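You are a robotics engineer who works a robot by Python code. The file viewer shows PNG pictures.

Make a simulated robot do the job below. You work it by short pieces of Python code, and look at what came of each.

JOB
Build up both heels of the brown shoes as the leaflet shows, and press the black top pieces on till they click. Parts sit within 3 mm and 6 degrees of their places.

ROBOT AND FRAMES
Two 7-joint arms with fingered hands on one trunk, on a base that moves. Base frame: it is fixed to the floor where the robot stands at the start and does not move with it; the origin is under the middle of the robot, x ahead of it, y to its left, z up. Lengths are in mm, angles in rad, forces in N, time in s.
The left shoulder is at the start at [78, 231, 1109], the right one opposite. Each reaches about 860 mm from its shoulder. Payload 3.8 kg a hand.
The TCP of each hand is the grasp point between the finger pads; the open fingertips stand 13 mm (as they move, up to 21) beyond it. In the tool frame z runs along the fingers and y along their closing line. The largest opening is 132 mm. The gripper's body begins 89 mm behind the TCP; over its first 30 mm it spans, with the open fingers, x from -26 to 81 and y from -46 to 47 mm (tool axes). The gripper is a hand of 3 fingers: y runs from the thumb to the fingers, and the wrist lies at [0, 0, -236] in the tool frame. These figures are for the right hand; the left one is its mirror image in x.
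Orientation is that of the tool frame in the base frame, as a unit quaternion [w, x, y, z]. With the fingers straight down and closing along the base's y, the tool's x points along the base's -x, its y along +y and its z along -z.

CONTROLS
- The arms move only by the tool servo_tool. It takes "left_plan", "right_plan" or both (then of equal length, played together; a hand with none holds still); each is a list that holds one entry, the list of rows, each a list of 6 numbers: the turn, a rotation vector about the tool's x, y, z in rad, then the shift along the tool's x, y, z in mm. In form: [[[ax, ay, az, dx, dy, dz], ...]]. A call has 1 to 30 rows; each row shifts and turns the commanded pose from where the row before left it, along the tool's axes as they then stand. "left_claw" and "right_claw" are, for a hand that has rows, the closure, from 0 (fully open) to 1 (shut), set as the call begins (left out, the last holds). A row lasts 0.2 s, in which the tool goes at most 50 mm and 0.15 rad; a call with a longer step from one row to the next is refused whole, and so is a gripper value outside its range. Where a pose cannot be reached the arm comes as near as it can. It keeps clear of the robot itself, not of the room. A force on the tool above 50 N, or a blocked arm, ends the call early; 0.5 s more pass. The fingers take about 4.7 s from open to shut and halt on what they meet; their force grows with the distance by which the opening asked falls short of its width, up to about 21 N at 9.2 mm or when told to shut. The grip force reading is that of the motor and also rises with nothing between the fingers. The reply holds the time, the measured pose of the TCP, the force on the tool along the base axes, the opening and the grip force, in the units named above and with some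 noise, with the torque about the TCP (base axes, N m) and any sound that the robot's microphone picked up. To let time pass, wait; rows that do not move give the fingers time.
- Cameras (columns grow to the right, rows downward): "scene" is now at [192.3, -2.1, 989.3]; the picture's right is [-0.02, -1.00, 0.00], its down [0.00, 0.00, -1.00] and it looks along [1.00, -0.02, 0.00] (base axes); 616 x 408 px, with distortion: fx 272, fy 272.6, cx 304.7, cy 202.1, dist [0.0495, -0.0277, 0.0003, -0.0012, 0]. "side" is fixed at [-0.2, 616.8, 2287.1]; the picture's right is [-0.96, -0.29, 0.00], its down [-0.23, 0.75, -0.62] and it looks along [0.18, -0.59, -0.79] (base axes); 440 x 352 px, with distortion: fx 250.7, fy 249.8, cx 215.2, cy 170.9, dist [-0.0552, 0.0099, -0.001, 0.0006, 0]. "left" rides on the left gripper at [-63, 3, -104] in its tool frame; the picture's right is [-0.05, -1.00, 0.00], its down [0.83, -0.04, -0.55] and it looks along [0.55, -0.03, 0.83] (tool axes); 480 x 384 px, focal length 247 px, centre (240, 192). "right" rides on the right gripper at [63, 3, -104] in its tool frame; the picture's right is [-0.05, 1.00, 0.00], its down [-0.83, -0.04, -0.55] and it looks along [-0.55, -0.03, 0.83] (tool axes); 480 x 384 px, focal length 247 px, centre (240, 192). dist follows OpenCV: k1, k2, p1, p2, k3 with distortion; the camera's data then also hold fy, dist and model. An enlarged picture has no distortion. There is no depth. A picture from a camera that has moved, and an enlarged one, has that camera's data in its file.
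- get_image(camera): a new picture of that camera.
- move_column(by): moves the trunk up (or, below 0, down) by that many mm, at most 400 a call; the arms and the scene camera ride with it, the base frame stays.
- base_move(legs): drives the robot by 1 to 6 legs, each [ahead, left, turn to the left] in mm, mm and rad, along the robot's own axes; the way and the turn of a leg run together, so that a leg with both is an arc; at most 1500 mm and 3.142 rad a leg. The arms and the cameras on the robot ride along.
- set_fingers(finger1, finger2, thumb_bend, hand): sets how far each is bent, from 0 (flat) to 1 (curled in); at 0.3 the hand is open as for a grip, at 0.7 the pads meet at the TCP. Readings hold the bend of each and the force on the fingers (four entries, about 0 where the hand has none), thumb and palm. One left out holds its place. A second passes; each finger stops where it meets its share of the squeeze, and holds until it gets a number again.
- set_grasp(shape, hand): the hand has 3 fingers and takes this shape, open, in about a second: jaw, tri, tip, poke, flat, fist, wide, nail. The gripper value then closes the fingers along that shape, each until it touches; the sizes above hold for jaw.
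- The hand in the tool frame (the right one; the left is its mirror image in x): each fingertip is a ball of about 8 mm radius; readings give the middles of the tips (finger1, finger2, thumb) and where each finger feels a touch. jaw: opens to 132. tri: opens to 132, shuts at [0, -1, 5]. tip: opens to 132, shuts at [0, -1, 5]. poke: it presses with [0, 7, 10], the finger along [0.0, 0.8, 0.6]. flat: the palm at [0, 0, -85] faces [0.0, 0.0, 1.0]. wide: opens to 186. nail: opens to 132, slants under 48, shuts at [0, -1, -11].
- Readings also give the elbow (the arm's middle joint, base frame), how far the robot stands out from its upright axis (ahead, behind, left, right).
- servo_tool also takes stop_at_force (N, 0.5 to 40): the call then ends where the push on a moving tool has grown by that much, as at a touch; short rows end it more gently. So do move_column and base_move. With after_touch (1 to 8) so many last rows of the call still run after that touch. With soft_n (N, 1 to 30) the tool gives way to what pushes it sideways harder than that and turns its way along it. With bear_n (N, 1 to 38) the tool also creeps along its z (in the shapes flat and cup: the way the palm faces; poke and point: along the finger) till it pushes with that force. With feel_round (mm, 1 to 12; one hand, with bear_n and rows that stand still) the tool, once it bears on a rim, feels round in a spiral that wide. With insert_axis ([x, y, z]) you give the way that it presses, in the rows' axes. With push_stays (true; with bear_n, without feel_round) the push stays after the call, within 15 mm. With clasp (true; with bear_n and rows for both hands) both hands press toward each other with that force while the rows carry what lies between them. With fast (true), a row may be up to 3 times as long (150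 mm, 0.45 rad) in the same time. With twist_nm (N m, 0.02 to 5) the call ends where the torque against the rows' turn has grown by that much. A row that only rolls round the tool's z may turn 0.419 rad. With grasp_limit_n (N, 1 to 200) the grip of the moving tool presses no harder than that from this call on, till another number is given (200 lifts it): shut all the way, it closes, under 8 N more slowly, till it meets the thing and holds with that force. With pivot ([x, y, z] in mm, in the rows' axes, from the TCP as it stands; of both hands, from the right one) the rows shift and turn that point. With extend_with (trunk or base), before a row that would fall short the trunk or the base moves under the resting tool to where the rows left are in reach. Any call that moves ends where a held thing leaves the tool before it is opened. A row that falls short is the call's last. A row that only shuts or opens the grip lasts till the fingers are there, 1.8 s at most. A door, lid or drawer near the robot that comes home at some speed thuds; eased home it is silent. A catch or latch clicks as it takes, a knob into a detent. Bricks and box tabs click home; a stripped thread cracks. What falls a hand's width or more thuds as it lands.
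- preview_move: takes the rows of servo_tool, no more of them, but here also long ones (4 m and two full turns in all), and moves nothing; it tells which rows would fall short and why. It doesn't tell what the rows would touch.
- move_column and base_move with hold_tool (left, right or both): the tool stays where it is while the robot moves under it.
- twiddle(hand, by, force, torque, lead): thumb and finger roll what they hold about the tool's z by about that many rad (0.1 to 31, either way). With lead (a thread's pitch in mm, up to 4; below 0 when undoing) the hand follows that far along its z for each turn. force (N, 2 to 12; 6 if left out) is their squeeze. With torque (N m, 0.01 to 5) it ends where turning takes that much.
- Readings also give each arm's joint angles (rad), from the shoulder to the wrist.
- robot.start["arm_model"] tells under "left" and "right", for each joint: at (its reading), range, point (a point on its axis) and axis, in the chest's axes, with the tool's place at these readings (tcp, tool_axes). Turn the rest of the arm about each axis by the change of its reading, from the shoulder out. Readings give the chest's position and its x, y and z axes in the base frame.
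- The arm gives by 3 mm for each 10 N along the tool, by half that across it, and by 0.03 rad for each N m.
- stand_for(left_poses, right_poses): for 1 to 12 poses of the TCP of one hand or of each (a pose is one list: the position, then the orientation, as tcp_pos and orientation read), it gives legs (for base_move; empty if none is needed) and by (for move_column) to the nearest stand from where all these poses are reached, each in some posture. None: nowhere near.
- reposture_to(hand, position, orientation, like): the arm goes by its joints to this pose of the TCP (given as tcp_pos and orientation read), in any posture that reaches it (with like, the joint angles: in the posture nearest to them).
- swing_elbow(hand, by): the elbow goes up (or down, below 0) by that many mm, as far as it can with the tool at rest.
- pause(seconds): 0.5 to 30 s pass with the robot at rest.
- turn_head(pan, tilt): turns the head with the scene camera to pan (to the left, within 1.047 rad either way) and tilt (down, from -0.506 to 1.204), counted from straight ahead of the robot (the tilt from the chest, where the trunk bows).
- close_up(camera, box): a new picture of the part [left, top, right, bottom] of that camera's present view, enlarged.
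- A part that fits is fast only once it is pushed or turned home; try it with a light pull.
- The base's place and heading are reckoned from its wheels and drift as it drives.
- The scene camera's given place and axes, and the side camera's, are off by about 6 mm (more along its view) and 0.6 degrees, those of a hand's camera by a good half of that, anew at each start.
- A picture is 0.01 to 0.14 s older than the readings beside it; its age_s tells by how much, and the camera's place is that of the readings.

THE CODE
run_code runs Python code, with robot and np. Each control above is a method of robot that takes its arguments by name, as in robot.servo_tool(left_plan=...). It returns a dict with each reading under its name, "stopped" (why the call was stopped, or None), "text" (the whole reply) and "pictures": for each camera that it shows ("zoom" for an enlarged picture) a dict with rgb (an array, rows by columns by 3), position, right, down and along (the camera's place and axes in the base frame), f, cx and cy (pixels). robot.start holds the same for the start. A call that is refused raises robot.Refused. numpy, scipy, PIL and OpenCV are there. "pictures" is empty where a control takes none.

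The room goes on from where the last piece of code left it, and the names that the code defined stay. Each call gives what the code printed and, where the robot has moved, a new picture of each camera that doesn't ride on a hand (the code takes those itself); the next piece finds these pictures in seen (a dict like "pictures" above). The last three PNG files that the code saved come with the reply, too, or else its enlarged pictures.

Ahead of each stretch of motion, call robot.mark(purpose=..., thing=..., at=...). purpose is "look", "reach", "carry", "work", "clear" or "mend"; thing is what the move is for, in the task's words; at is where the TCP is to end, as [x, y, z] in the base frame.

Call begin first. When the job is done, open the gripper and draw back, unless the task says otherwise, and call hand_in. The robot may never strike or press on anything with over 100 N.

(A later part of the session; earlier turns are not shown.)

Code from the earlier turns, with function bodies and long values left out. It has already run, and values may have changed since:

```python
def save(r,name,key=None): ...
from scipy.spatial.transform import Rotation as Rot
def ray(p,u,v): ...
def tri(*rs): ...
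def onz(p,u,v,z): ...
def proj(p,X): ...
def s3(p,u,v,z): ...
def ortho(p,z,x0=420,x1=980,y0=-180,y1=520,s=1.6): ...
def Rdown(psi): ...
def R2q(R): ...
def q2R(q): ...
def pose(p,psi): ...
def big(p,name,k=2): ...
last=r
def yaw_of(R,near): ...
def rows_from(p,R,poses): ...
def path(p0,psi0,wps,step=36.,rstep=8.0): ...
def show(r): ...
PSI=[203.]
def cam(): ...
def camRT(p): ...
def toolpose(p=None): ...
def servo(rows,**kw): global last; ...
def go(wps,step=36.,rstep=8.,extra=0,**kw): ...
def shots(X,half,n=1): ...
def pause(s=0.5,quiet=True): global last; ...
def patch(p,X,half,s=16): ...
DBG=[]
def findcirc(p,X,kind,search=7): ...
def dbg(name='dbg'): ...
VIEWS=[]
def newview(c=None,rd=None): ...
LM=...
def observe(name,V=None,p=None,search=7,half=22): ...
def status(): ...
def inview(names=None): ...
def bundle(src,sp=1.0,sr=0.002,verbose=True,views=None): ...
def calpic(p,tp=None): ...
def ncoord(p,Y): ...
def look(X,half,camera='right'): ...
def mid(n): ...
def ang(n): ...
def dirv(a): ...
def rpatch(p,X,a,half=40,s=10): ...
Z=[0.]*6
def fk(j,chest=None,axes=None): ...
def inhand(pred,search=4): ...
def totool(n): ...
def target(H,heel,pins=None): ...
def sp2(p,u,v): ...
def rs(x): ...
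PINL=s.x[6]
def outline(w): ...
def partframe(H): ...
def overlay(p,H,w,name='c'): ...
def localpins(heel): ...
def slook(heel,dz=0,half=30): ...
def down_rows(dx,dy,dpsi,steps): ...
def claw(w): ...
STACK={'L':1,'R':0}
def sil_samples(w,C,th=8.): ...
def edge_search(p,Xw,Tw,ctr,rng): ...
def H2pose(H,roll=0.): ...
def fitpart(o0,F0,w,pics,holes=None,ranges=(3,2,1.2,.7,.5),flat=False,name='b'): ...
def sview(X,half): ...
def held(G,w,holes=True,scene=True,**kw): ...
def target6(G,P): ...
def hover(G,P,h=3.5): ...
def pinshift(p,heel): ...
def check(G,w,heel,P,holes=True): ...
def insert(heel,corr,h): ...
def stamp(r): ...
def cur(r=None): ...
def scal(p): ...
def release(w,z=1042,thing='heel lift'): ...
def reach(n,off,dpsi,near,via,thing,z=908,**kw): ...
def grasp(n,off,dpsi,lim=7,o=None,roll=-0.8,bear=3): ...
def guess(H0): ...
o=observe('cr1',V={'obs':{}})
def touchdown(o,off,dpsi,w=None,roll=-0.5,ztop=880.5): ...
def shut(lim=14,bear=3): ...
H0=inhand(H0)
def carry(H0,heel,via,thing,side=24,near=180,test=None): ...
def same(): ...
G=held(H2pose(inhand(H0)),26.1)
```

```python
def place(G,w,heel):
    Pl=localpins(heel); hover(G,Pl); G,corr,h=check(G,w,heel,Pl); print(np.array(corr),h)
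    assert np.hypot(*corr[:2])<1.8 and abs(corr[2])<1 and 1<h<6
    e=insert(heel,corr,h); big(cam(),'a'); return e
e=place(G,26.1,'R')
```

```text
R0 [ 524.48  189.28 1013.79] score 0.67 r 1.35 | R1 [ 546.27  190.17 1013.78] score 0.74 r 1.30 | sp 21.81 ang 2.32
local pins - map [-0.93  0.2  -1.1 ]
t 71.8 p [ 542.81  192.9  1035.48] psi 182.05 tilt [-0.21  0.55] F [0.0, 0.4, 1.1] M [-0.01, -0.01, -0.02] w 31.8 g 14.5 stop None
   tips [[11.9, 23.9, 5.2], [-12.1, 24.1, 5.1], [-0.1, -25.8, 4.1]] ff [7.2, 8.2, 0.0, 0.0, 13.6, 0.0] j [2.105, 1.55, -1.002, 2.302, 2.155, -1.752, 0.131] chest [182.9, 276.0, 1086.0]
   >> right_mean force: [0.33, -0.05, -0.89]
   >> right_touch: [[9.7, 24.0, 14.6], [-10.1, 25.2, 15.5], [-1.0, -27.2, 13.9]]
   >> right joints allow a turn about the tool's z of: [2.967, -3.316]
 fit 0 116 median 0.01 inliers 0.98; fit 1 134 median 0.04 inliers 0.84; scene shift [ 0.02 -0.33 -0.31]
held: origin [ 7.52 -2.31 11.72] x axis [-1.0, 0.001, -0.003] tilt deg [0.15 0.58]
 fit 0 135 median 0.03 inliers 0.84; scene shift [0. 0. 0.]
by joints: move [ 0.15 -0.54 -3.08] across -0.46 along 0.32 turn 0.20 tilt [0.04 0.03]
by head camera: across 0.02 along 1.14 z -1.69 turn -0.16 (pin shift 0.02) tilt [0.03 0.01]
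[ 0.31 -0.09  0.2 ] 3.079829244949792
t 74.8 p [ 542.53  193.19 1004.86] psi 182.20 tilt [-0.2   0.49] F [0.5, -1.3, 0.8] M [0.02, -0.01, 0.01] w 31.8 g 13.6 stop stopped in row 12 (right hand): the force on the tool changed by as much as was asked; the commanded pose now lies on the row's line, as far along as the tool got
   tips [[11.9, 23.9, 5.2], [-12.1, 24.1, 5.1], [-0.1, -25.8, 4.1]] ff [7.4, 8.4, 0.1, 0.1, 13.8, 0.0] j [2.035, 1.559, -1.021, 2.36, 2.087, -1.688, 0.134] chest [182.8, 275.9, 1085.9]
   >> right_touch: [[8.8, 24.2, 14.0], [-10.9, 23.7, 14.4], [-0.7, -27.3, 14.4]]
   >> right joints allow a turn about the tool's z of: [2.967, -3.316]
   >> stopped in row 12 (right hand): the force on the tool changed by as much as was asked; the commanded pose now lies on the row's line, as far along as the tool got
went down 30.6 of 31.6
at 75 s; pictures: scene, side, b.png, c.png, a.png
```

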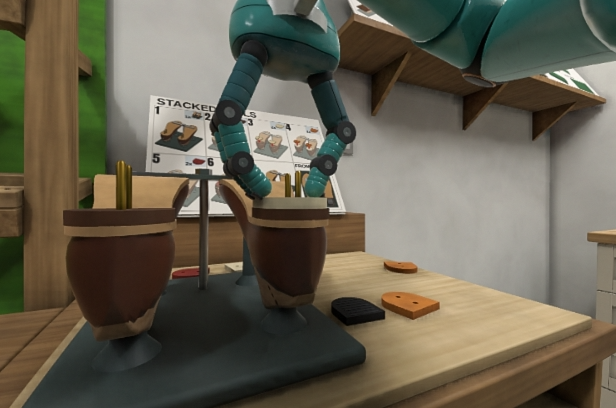

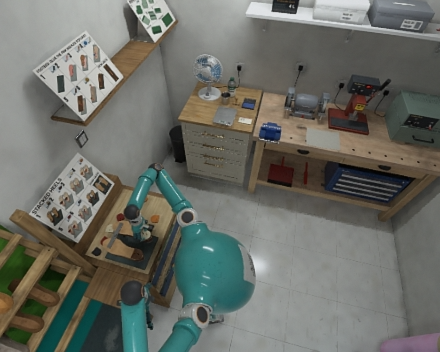

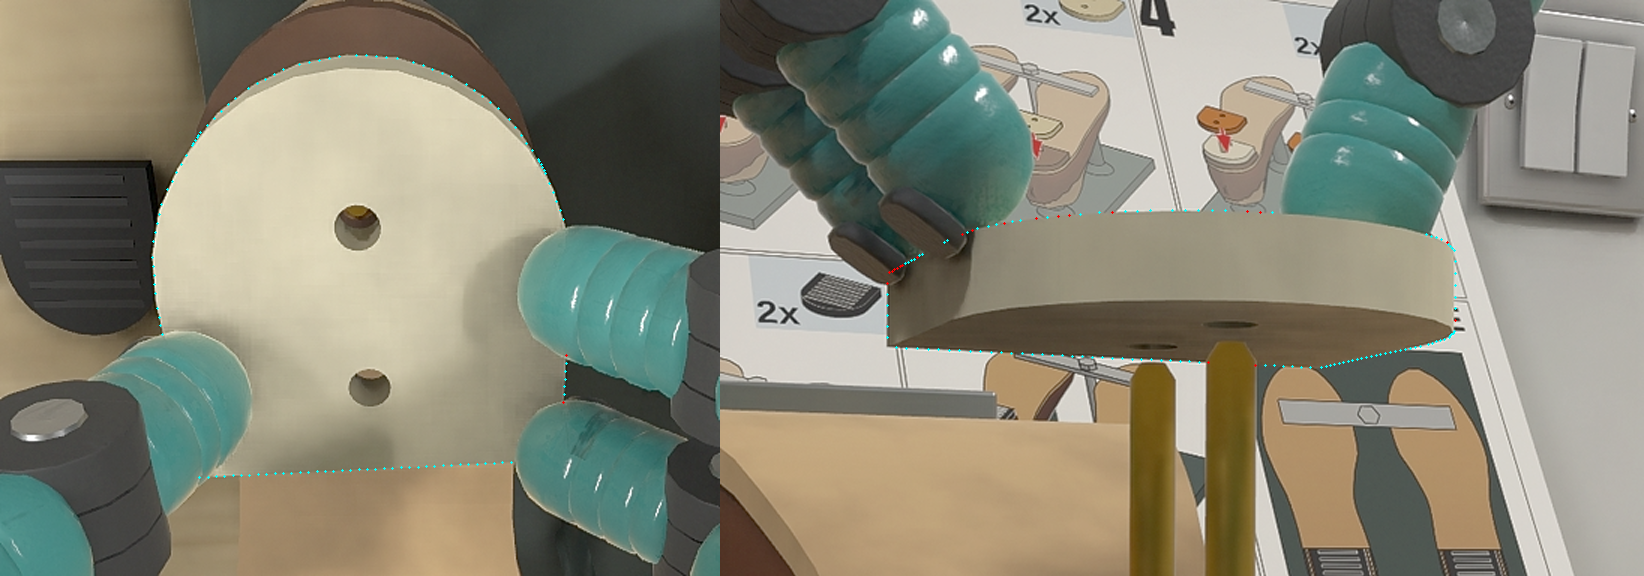

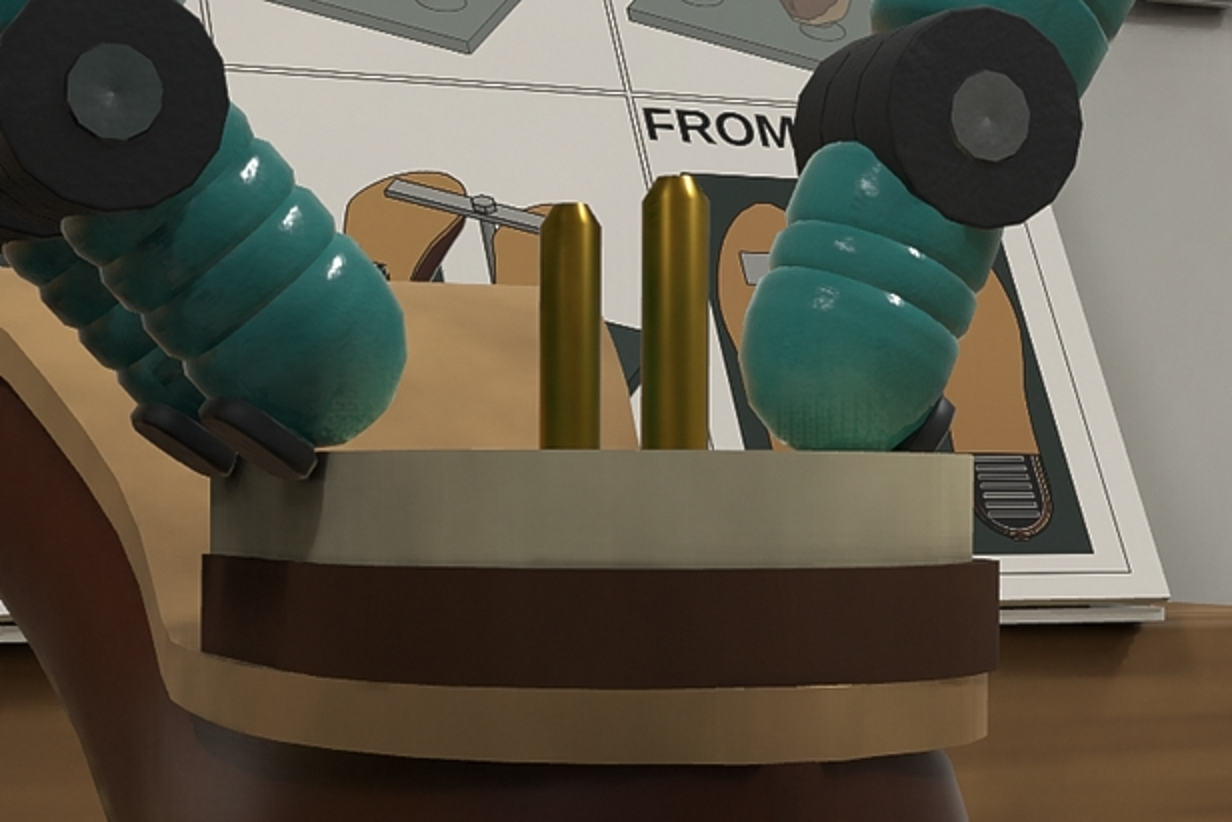

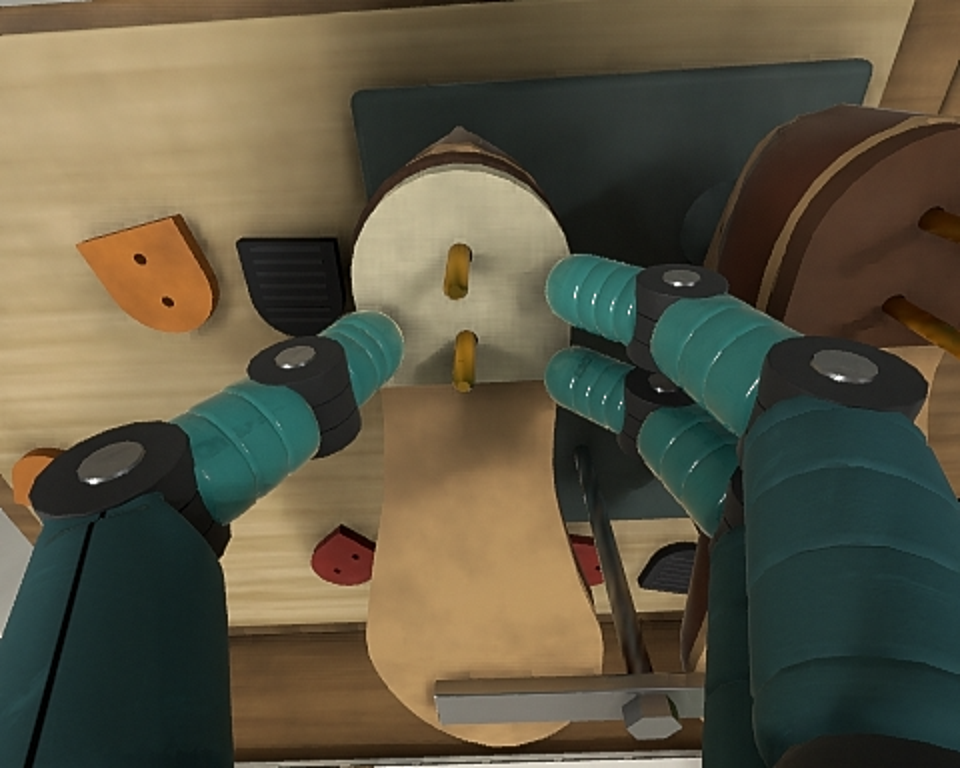

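```python
STACK['R']=2
LM['cr20']=np.array([808.3,174.4,880.5]);LM['cr21']=np.array([803.9,196.0,880.5]);LM['red10']=np.array([797,88.4,880.5]);LM['red11']=np.array([781.4,104,880.5])
newview(); observe('R',search=3); observe('red1'); observe('or1'); DBG.clear()
release(42,thing='cream heel lift')
reach('cr2',7,180,281,lambda g,a:[(620,193,1058,215),(760,193,1052,268),(g[0]-1,g[1],985,a)],'second cream heel lift',z=912)
newview(); o=observe('cr2'); dbg(); big(cam(),'a'); inview(['red2','bk2'])
```

```text
R0 [ 524.4   189.75 1013.79] score 0.72 r 1.35 | R1 [ 546.26  190.63 1013.78] score 0.79 r 1.35 | sp 21.88 ang 2.32
red10 [794.87  88.95 880.5 ] score 0.82 r 2.80 | red11 [779.24 104.42 880.5 ] score 0.81 r 2.80 | sp 21.99 ang 135.28
or10 [584.01  43.34 880.57] score 0.88 r 2.80 | or11 [562.67  38.27 880.56] score 0.88 r 2.80 | sp 21.93 ang -166.64
t 76.7 p [ 542.3   193.27 1043.28] psi 182.15 tilt [-0.04  0.06] F [0.6, -0.4, 0.2] M [-0.02, 0.01, 0.02] w 44.4 g 0.1 stop None
   tips [[12.3, 28.9, 4.6], [-12.1, 30.1, 4.7], [-0.2, -31.2, 4.0]] ff [0.1, 0.1, 0.0, 0.1, 0.0, 0.0] j [2.108, 1.532, -0.977, 2.285, 2.168, -1.784, 0.143] chest [182.8, 276.0, 1086.0]
   >> right joints allow a turn about the tool's z of: [2.967, -3.316]
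t 80.5 p [804.67 191.99 911.44] psi 281.47 tilt [0.08 0.11] F [0.6, 0.3, 0.1] M [-0.01, -0.04, 0.04] w 44.7 g 0.1 stop None
   tips [[12.3, 28.9, 4.6], [-12.1, 30.1, 4.7], [-0.2, -31.2, 4.0]] ff [0.0, 0.0, 0.0, 0.0, 0.0, 0.1] j [1.827, 1.295, -1.227, 1.452, 1.686, -1.611, -2.354] chest [181.3, 276.3, 1089.4]
   >> right_mean force: [-0.31, 0.04, -0.35]
   >> right joints allow a turn about the tool's z of: [5.411, -0.524]
aim [804.7  192.06 880.5 ] 281.51383118448695
cr20 [807.88 171.89 880.5 ] score 0.91 r 2.80 | cr21 [803.38 193.28 880.5 ] score 0.90 r 2.80 | sp 21.86 ang 101.90
red2 [481.0, 466.0]; bk2 [446.0, 583.0];
at 80 s; pictures: scene, side, dbg.png, a.png
```

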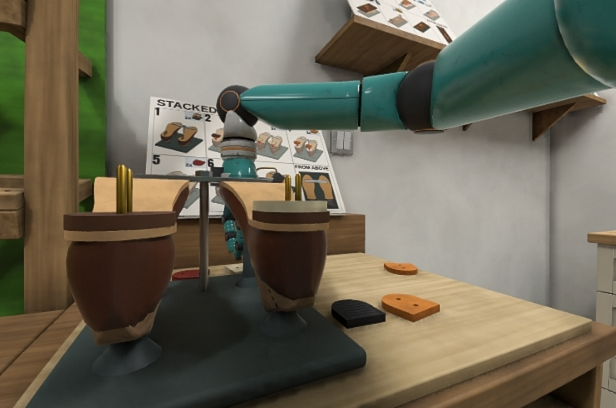

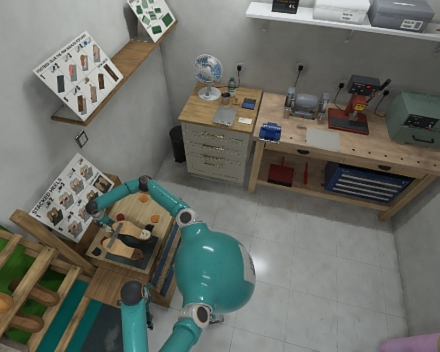

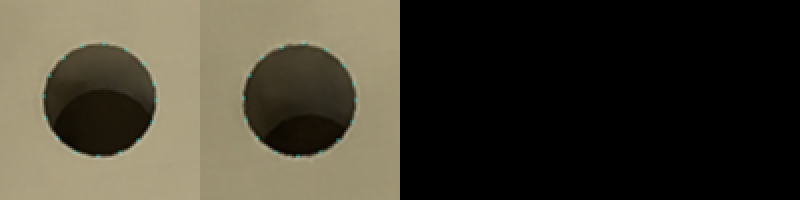

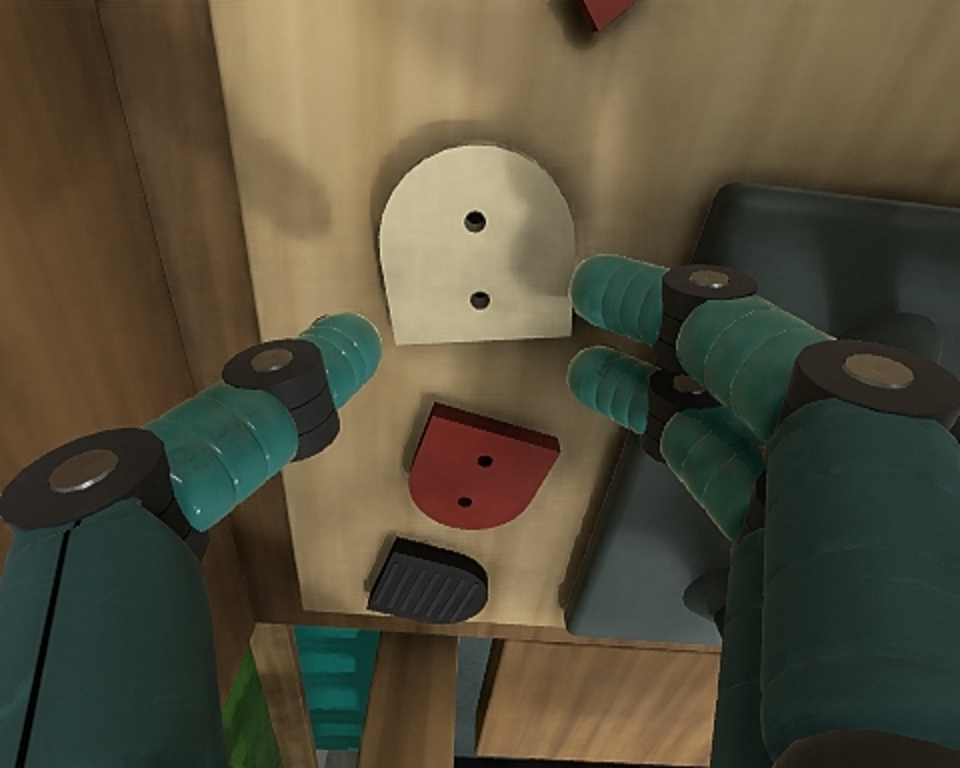

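```python
for i in '01': LM['red2'+i][2]=880.5; LM['bk2'+i][2]=880.5; LM['bk1'+i][2]=880.5
LM['red20'],LM['red21']=observe('red2',search=10); DBG.clear()
def locate_black(n,p=None,ranges=(7,5,3,2,1.2,.7,.5),w=22.):
    p=p or look(mid(n),40)
    o,F=fitpart(mid(n),Rot.from_euler('z',ang(n),degrees=True).as_matrix(),w,[p],ranges=ranges,flat=True,name='b')
    print(n,o,np.degrees(np.arctan2(F[1,0],F[0,0]))); return [o-11*F[:,0],o+11*F[:,0]]
ob2=locate_black('bk2')
H0=touchdown(o,7,180,40); H0=inhand(H0); assert 9<H0[0,2]<12.5
shut(); H0=inhand(H0); big(look(cur()[0]-[0,0,10],36),'a')
```

```text
red20 [796.92 275.   880.5 ] score 0.83 r 2.80 | red21 [792.58 253.54 880.5 ] score 0.83 r 2.80 | sp 21.89 ang -101.43
 fit 0 140 median 0.01 inliers 1.00; scene shift [0. 0. 0.]
bk2 [803.43 335.35 880.69] -13.50648805279626
t 83.0 p [803.12 189.24 890.45] psi 282.01 tilt [-0.56 -0.08] F [0.8, -0.4, 1.4] M [-0.02, -0.04, 0.02] w 41.5 g 0.0 stop stopped in row 10 (right hand): the force on the tool changed by as much as was asked; the commanded pose now lies on the row's line, as far along as the tool got
   tips [[12.5, 27.9, 5.0], [-11.9, 27.9, 5.2], [0.0, -30.1, 4.0]] ff [0.1, 0.0, 0.1, 0.0, 1.2, 0.1] j [1.787, 1.292, -1.23, 1.459, 1.676, -1.581, -2.365] chest [181.4, 276.3, 1089.3]
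   >> right_touch: [-, -, [0.1, -26.9, 12.6]]
   >> right joints allow a turn about the tool's z of: [5.411, -0.524]
   >> stopped in row 10 (right hand): the force on the tool changed by as much as was asked; the commanded pose now lies on the row's line, as far along as the tool got
in hand [16.74 -0.74 10.55] [-5.26 -0.71 10.57] scores 0.90 0.90  at fixed depth [16.97 -0.71  9.93] [-4.91 -0.68  9.94]
t 84.9 p [802.77 188.2  891.09] psi 281.96 tilt [-0.64 -0.22] F [0.5, -0.3, 2.3] M [0.0, -0.04, 0.0] w 33.5 g 14.1 stop None
   tips [[11.8, 25.0, 4.8], [-11.6, 26.2, 5.3], [0.4, -24.4, 3.7]] ff [6.3, 6.1, 0.1, 0.0, 12.6, 0.0] j [1.787, 1.293, -1.229, 1.459, 1.676, -1.585, -2.365] chest [181.3, 276.3, 1089.3]
   >> right_mean force: [-0.02, 0.21, 2.84]
   >> right_touch: [[8.8, 25.9, 14.0], [-11.2, 26.0, 14.4], [-1.0, -25.8, 14.1]]
   >> right joints allow a turn about the tool's z of: [5.411, -0.524]
in hand [16.92 -0.26 11.62] [-5.08 -0.28 11.63] scores 0.90 0.89  at fixed depth [17.3  -0.22 10.55] [-4.48 -0.24 10.57]
at 85 s; pictures: scene, side, b.png, a.png
```

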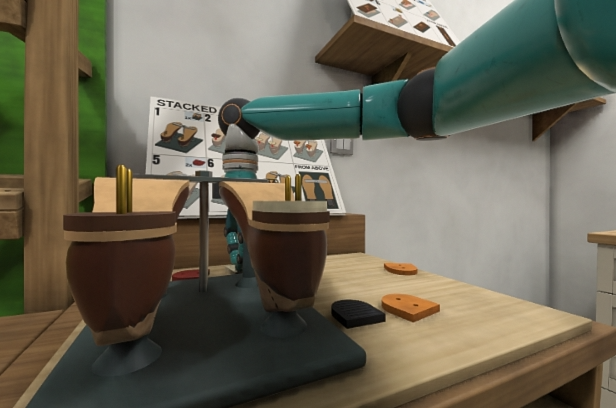

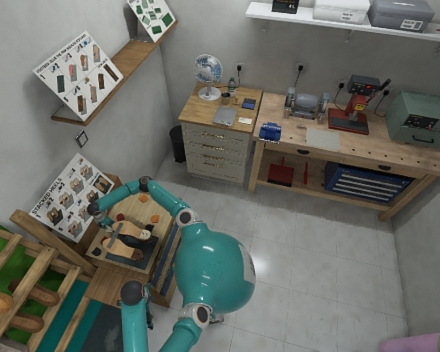

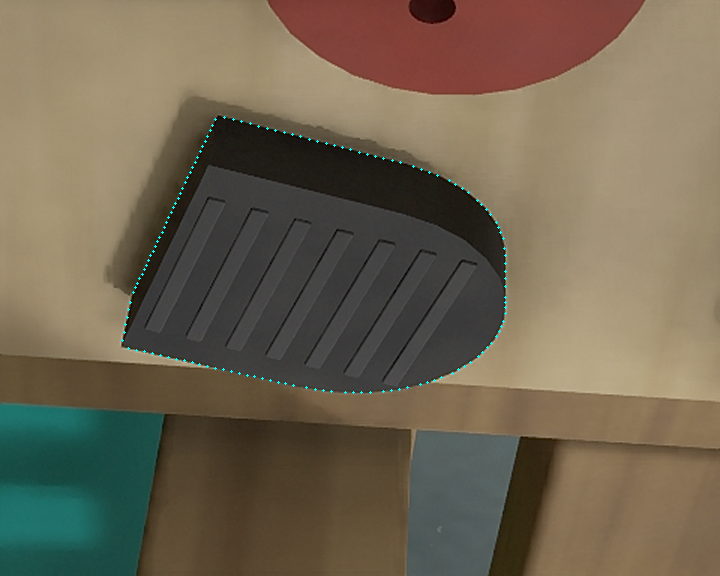

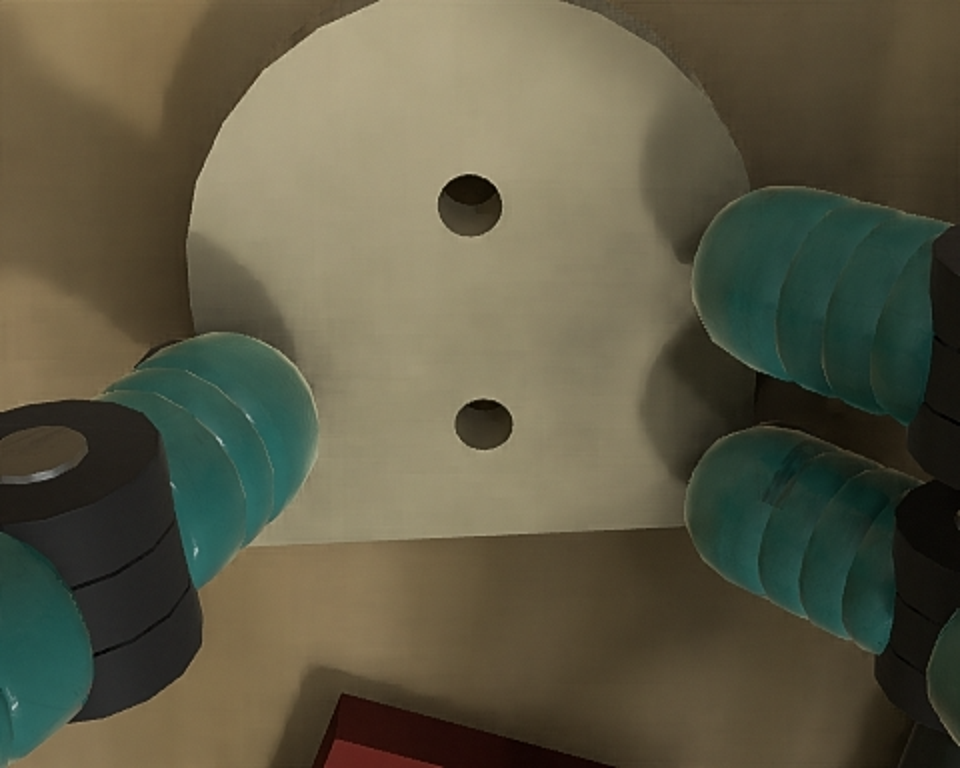

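```python
LM['bk20'],LM['bk21']=ob2
carry(H0,'L',[(801,189,990,281),(768,198,1060,268),(660,245,1062,220)],'second cream heel lift')
newview(); observe('L'); DBG.clear(); G=held(H2pose(inhand(H0)),26.1)
e=place(G,26.1,'L')
```

```text
t 89.5 p [ 575.56  279.68 1042.49] psi 182.22 tilt [-0.02  0.06] F [0.1, -1.0, -0.9] M [0.03, 0.0, -0.01] w 32.7 g 14.6 stop None
   tips [[11.8, 25.0, 4.8], [-11.6, 26.2, 5.3], [0.4, -24.4, 3.7]] ff [6.0, 5.9, 0.1, 0.0, 12.1, 0.0] j [2.318, 1.279, -1.304, 2.053, 2.075, -1.679, 0.12] chest [181.5, 276.3, 1089.2]
   >> right_mean force: [0.35, -0.04, -0.74]
   >> right_touch: [[7.9, 26.2, 13.7], [-11.5, 25.9, 13.7], [-1.5, -25.9, 14.3]]
   >> right joints allow a turn about the tool's z of: [2.967, -3.142]
L0 [ 521.09  301.97 1013.78] score 0.63 r 1.35 | L1 [ 542.99  302.87 1013.78] score 0.72 r 1.35 | sp 21.91 ang 2.35
in hand [16.94 -0.29 11.65] [-5.06 -0.32 11.66] scores 0.88 0.87  at fixed depth [16.95 -0.29 11.62] [-5.04 -0.32 11.63]
 fit 0 116 median 0.09 inliers 0.93; fit 1 147 median 0.01 inliers 0.98; scene shift [-0.51 -0.92 -0.17]
held: origin [ 6.08 -0.31 11.37] x axis [-1.0, -0.002, 0.001] tilt deg [-0.05  0.65]
L0 [ 521.08  301.96 1013.78] score 0.64 r 1.35 | L1 [ 542.98  302.87 1013.78] score 0.74 r 1.35 | sp 21.92 ang 2.38
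local pins - map [ 0.03  0.91 -0.46]
t 91.0 p [ 537.87  303.56 1035.76] psi 182.14 tilt [0.05 0.41] F [-0.5, 0.3, -0.1] M [0.02, 0.03, 0.0] w 32.7 g 14.1 stop None
   tips [[11.8, 25.0, 4.8], [-11.6, 26.2, 5.3], [0.4, -24.4, 3.7]] ff [5.8, 5.9, 0.0, 0.0, 12.1, 0.0] j [2.354, 1.196, -1.311, 2.115, 2.094, -1.618, 0.26] chest [181.5, 276.2, 1089.6]
   >> right_mean force: [0.03, -0.21, 0.23]
   >> right_touch: [[8.2, 25.9, 13.9], [-11.1, 26.8, 13.6], [-1.1, -26.3, 13.7]]
   >> right joints allow a turn about the tool's z of: [2.967, -3.316]
 fit 0 116 median 0.09 inliers 0.97; fit 1 138 median 0.01 inliers 0.97; scene shift [ 0.01 -0.13  0.65]
held: origin [ 6.07 -0.3  11.4 ] x axis [-1.0, -0.0, -0.0] tilt deg [0.02 0.69]
 fit 0 140 median 0.01 inliers 0.96; scene shift [0. 0. 0.]
by joints: move [ 0.25 -0.58 -3.04] across -0.62 along 0.14 turn 0.26 tilt [-0.09  0.28]
by head camera: across -1.20 along 0.26 z -3.18 turn -0.54 (pin shift 0.18) tilt [-0.17  0.22]
[ 0.36 -1.16  0.26] 3.0376874055518783
t 93.6 p [ 538.41  303.25 1004.69] psi 182.71 tilt [0.1 0.6] F [-0.3, -1.0, 3.2] M [0.09, 0.0, 0.03] w 32.7 g 14.3 stop None
   tips [[11.8, 25.0, 4.8], [-11.6, 26.2, 5.3], [0.4, -24.4, 3.7]] ff [6.6, 6.0, 0.1, 0.0, 12.4, 0.1] j [2.292, 1.197, -1.328, 2.169, 2.026, -1.564, 0.272] chest [181.3, 276.2, 1089.7]
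   >> right_touch: [[8.6, 26.9, 14.1], [-11.2, 26.3, 13.2], [0.2, -26.1, 14.9]]
   >> right joints allow a turn about the tool's z of: [2.967, -3.316]
went down 31.1 of 31.5
at 94 s; pictures: scene, side, b.png, c.png, a.png
```

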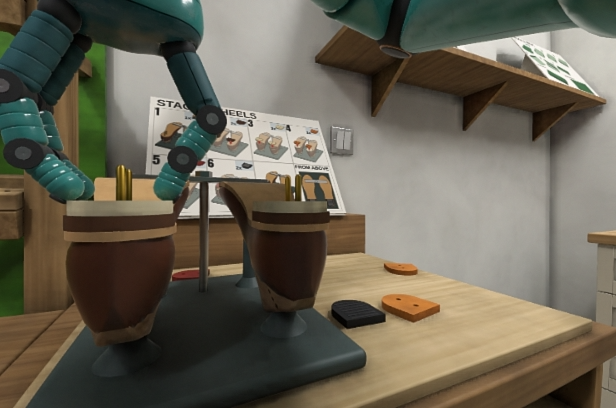

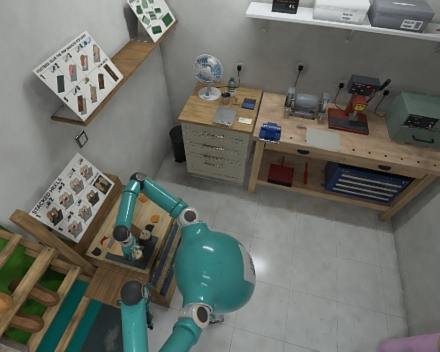

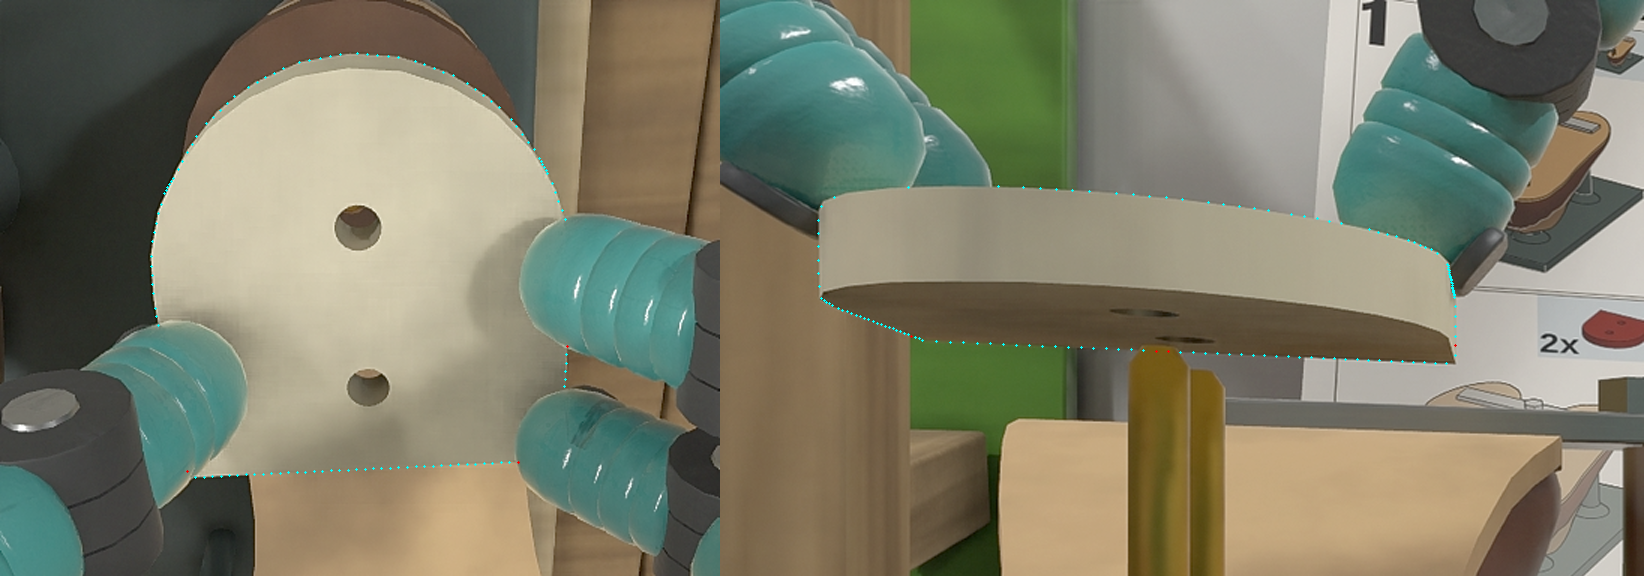

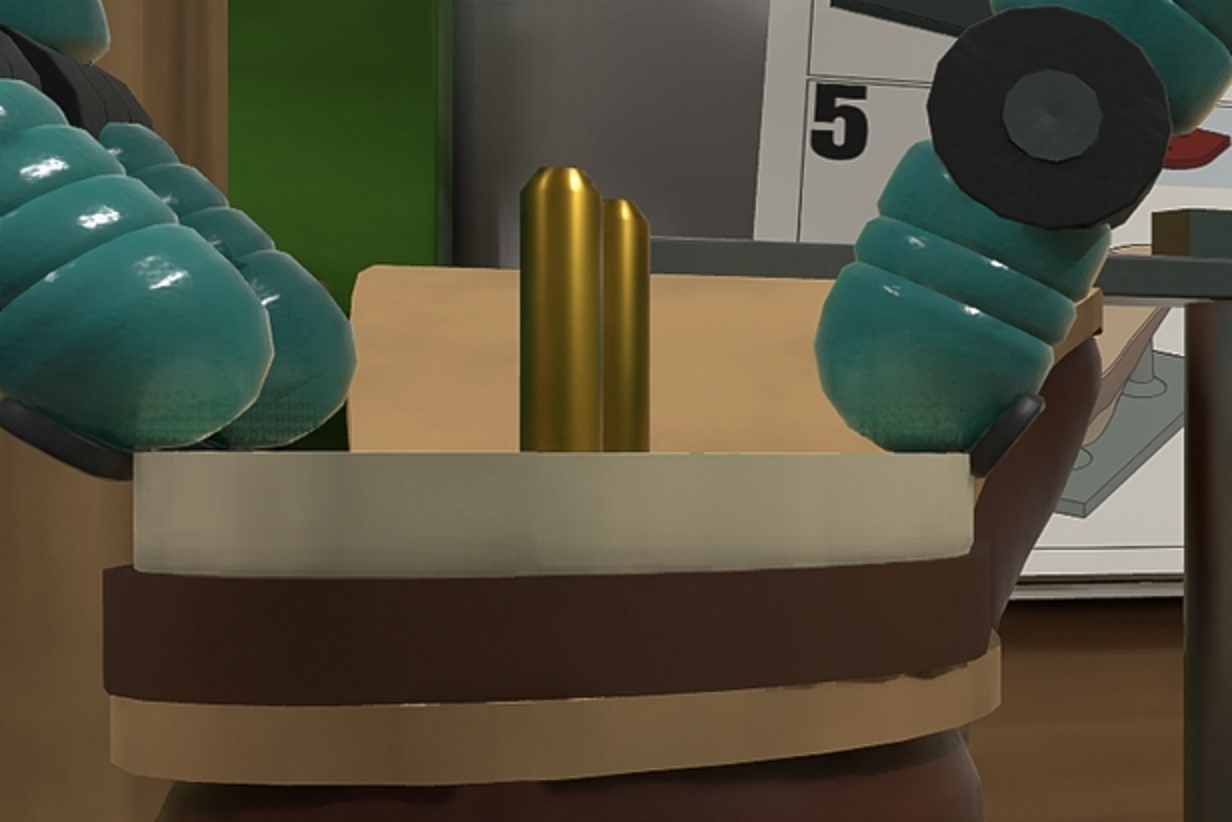

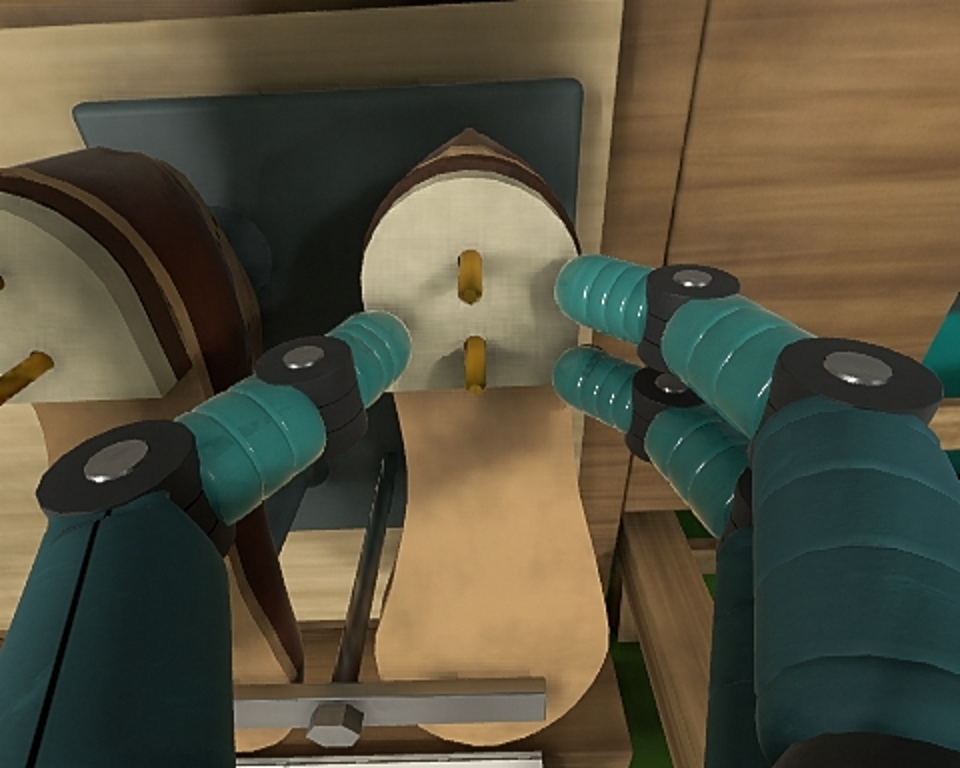

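```python
STACK['L']=2
newview(); observe('L',search=3); DBG.clear()
release(42,thing='second cream heel lift')
reach('or1',7,180,13,lambda g,a:[(565,200,1056,125),(572,90,1040,55),(g[0],g[1]+6,955,a+4)],'orange heel lift',z=912)
newview(); o=observe('or1'); dbg(); big(cam(),'a')
```

```text
L0 [ 521.01  302.45 1013.78] score 0.73 r 1.35 | L1 [ 542.89  303.3  1013.78] score 0.80 r 1.35 | sp 21.89 ang 2.24
t 95.4 p [ 538.02  301.93 1042.24] psi 182.71 tilt [-0.1  -0.08] F [-0.2, 0.5, 0.3] M [-0.01, 0.01, 0.0] w 43.9 g 0.2 stop None
   tips [[11.9, 29.5, 5.5], [-12.2, 29.6, 4.8], [-0.3, -30.8, 3.8]] ff [0.1, 0.0, 0.0, 0.1, 0.0, 0.1] j [2.347, 1.192, -1.285, 2.1, 2.105, -1.649, 0.25] chest [181.3, 276.3, 1089.6]
   >> right joints allow a turn about the tool's z of: [2.967, -3.316]
t 100.4 p [567.56  37.53 913.5 ] psi 13.52 tilt [-0.33 -0.07] F [1.0, 0.7, -1.6] M [0.01, 0.0, -0.02] w 43.8 g 0.0 stop None
   tips [[11.9, 29.5, 5.5], [-12.2, 29.6, 4.8], [-0.3, -30.8, 3.8]] ff [0.0, 0.0, 0.0, 0.0, 0.1, 0.1] j [2.199, 2.169, -1.698, 2.473, 1.796, -1.482, 2.473] chest [180.1, 275.8, 1089.4]
   >> right_mean force: [0.27, 0.07, -0.72]
   >> right joints allow a turn about the tool's z of: [0.524, -5.411]
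aim [567.01  38.24 880.56] 13.34350448708642
or10 [585.55  42.84 880.57] score 0.78 r 2.80 | or11 [564.32  37.8  880.56] score 0.86 r 2.80 | sp 21.82 ang -166.65
at 100 s; pictures: scene, side, dbg.png, a.png
```

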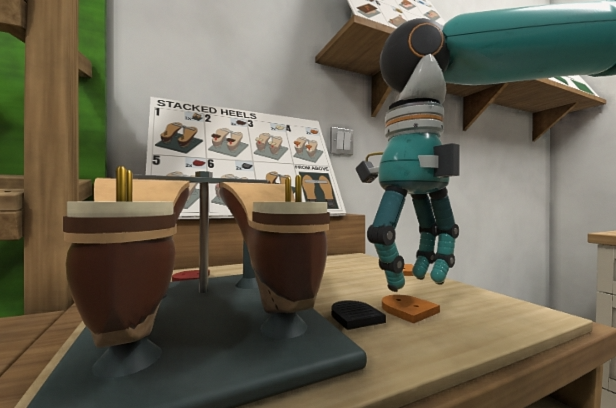

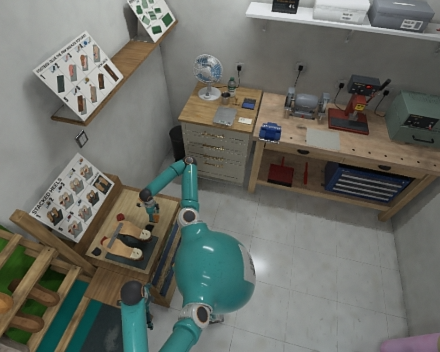

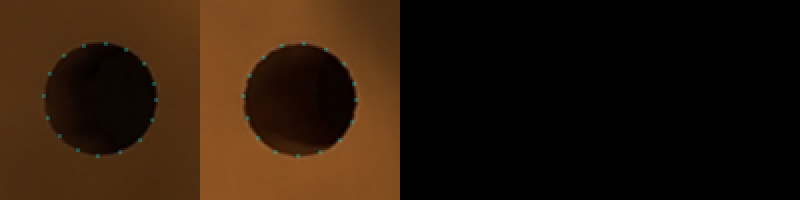

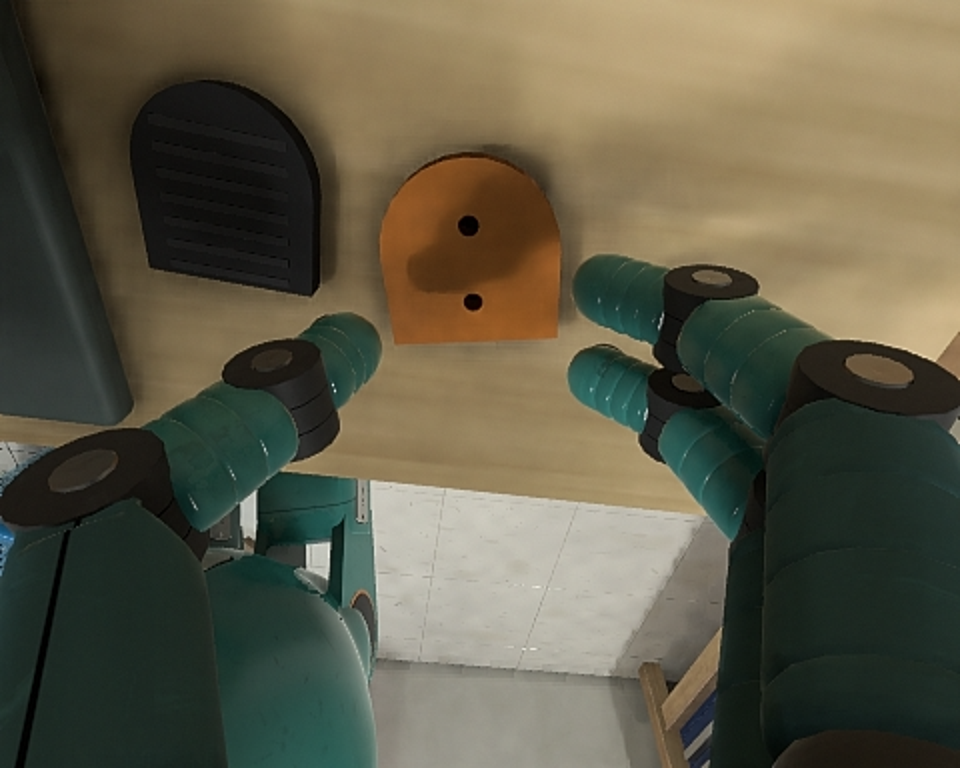

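```python
LM['bk10'],LM['bk11']=locate_black('bk1')
H0=touchdown(o,7,180,37); H0=inhand(H0); assert 9<H0[0,2]<12.5
shut(); H0=inhand(H0); assert last['right_finger forces'][4]>9 and H0[0,2]<13
carry(H0,'R',[(570,50,975,40),(582,110,1045,115)],'orange heel lift')
newview(); observe('R'); DBG.clear(); G=held(H2pose(inhand(H0)),24.75)
```

```text
fit 0 140 median 0.07 inliers 1.00; scene shift [0. 0. 0.]
bk1 [581.49 105.12 880.3 ] 179.24193826613018
t 102.4 p [568.8   37.5  890.93] psi 13.12 tilt [ 0.6  -0.28] F [-0.5, 0.1, 0.3] M [0.05, -0.03, -0.01] w 38.0 g 0.0 stop stopped in row 8 (right hand): the force on the tool changed by as much as was asked; the commanded pose now lies on the row's line, as far along as the tool got
   tips [[11.7, 26.8, 5.2], [-12.2, 26.7, 4.5], [0.1, -27.9, 4.0]] ff [0.0, 0.0, 0.0, 0.0, 1.1, 0.0] j [2.189, 2.162, -1.775, 2.494, 1.71, -1.417, 2.499] chest [180.5, 276.9, 1087.8]
   >> right_touch: [-, -, [-0.3, -26.4, 12.0]]
   >> right joints allow a turn about the tool's z of: [0.524, -5.411]
   >> stopped in row 8 (right hand): the force on the tool changed by as much as was asked; the commanded pose now lies on the row's line, as far along as the tool got
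in hand [17.   -1.83 11.37] [-4.99 -1.71 11.18] scores 0.79 0.86  at fixed depth [17.31 -1.78 10.51] [-4.51 -1.66 10.33]
t 104.2 p [568.51  37.29 891.62] psi 13.03 tilt [ 0.57 -0.39] F [-0.1, -0.6, 3.0] M [-0.04, 0.02, -0.02] w 29.7 g 14.1 stop None
   tips [[12.6, 23.9, 6.5], [-12.3, 23.9, 5.2], [0.8, -23.7, 3.9]] ff [6.6, 7.2, 0.0, 0.0, 13.5, 0.0] j [2.19, 2.162, -1.773, 2.494, 1.712, -1.421, 2.501] chest [180.4, 277.0, 1087.8]
   >> right_mean force: [-0.16, -0.49, 2.93]
   >> right_touch: [[8.1, 23.0, 14.3], [-11.6, 22.7, 14.3], [-0.1, -26.1, 14.2]]
   >> right joints allow a turn about the tool's z of: [0.524, -5.411]
in hand [16.96 -1.52 12.05] [-5.04 -1.49 11.86] scores 0.78 0.84  at fixed depth [17.2  -1.49 11.37] [-4.66 -1.45 11.18]
t 109.7 p [ 578.61  169.37 1043.66] psi 182.26 tilt [ 0.13 -0.2 ] F [0.0, 1.1, -0.3] M [0.0, 0.01, 0.0] w 29.5 g 14.1 stop None
   tips [[12.6, 23.9, 6.5], [-12.3, 23.9, 5.2], [0.8, -23.7, 3.9]] ff [6.3, 6.6, 0.0, 0.0, 12.9, 0.1] j [2.456, 1.656, -1.471, 2.22, 2.129, -1.698, -0.098] chest [182.0, 277.6, 1088.5]
   >> right_mean force: [0.45, -0.03, -0.23]
   >> right_touch: [[8.0, 23.5, 14.8], [-11.5, 22.9, 13.8], [-0.5, -25.5, 14.3]]
   >> right joints allow a turn about the tool's z of: [3.142, -2.967]
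R0 [ 525.04  189.82 1013.79] score 0.74 r 1.35 | R1 [ 546.97  190.65 1013.78] score 0.89 r 1.35 | sp 21.95 ang 2.16
in hand [16.75 -1.56 12.43] [-5.25 -1.49 12.23] scores 0.57 0.64  at fixed depth [16.88 -1.54 12.05] [-5.04 -1.47 11.86]
 fit 0 115 median 0.09 inliers 0.95; fit 1 149 median 0.01 inliers 0.89; scene shift [ 0.21 -0.45  0.18]
held: origin [ 5.98 -1.5  11.86] x axis [-1.0, 0.002, -0.006] tilt deg [0.35 0.56]
at 110 s; pictures: scene, side, b.png
```

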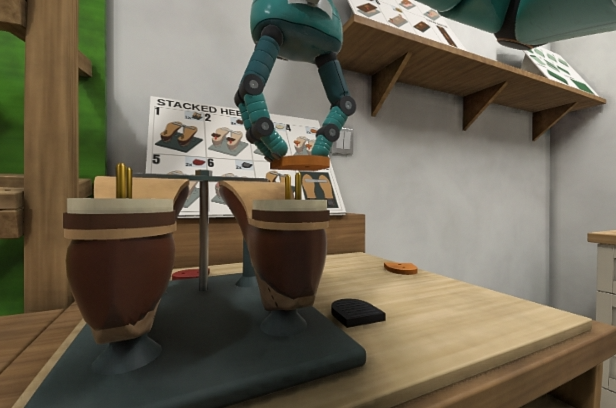

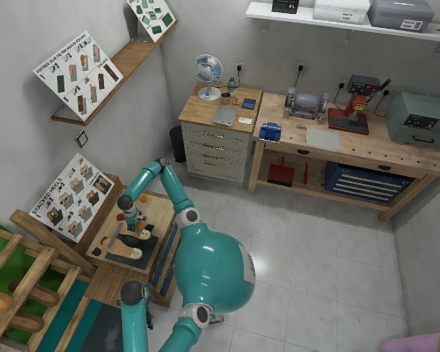

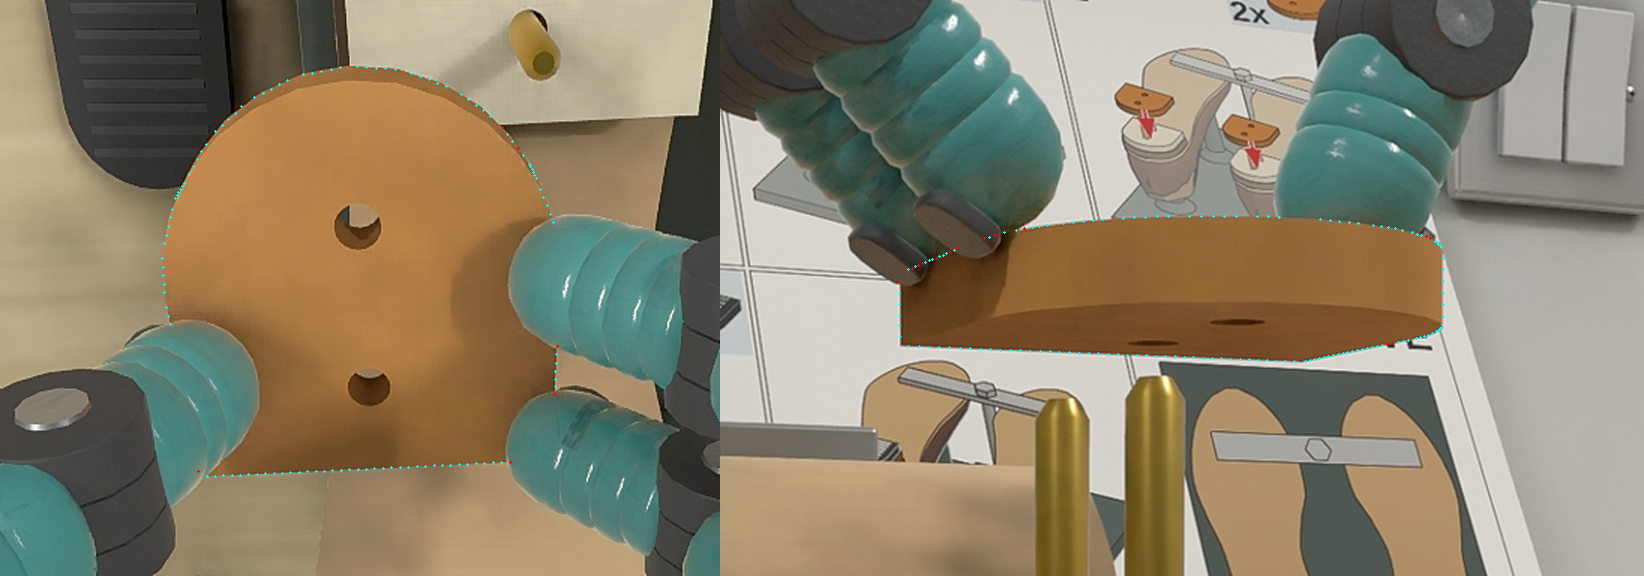

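```python
e=place(G,24.75,'R')
```

```text
R0 [ 525.04  189.82 1013.79] score 0.75 r 1.35 | R1 [ 546.97  190.65 1013.78] score 0.89 r 1.35 | sp 21.95 ang 2.16
local pins - map [-0.37  0.62 -0.29]
t 111.2 p [ 542.79  190.27 1037.93] psi 182.17 tilt [-0.61  0.64] F [0.0, -0.2, -0.5] M [-0.02, 0.03, 0.0] w 29.5 g 14.0 stop None
   tips [[12.6, 23.9, 6.5], [-12.3, 23.9, 5.2], [0.8, -23.7, 3.9]] ff [6.2, 6.7, 0.0, 0.0, 12.9, 0.0] j [2.468, 1.607, -1.44, 2.307, 2.18, -1.637, 0.038] chest [182.0, 277.6, 1088.5]
   >> right_mean force: [-0.61, 0.37, -0.13]
   >> right_touch: [[8.3, 22.9, 14.0], [-10.9, 23.0, 14.1], [-0.6, -25.8, 13.7]]
   >> right joints allow a turn about the tool's z of: [2.967, -3.142]
 fit 0 113 median 0.00 inliers 0.96; fit 1 145 median 0.01 inliers 0.91; scene shift [-0.14 -0.37  0.2 ]
held: origin [ 6.06 -1.49 11.78] x axis [-1.0, 0.0, -0.007] tilt deg [0.39 0.55]
 fit 0 147 median 0.02 inliers 0.91; scene shift [0. 0. 0.]
by joints: move [-0.6   1.58 -4.71] across 1.28 along -1.10 turn -0.03 tilt [ 0.2 -0.1]
by head camera: across 1.34 along -0.71 z -4.67 turn -0.16 (pin shift 0.10) tilt [ 0.23 -0.13]
[-0.59  1.63 -0.03] 4.706961240377041
t 113.9 p [ 542.04  192.25 1012.57] psi 182.01 tilt [-0.66  0.57] F [-0.5, -0.1, 0.6] M [-0.01, 0.01, 0.03] w 29.8 g 14.3 stop stopped in row 10 (right hand): the force on the tool changed by as much as was asked; the commanded pose now lies on the row's line, as far along as the tool got
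   tips [[11.8, 24.0, 4.0], [-12.3, 23.9, 5.2], [0.8, -23.7, 3.9]] ff [6.3, 6.9, 0.0, 0.1, 13.7, 0.1] j [2.412, 1.606, -1.454, 2.354, 2.124, -1.58, 0.058] chest [181.9, 277.5, 1088.5]
   >> right_touch: [[8.4, 22.9, 14.3], [-11.8, 22.9, 13.9], [-0.5, -26.9, 13.5]]
   >> right joints allow a turn about the tool's z of: [2.967, -3.142]
   >> stopped in row 10 (right hand): the force on the tool changed by as much as was asked; the commanded pose now lies on the row's line, as far along as the tool got
went down 25.4 of 25.2
at 114 s; pictures: scene, side, b.png, c.png, a.png
```

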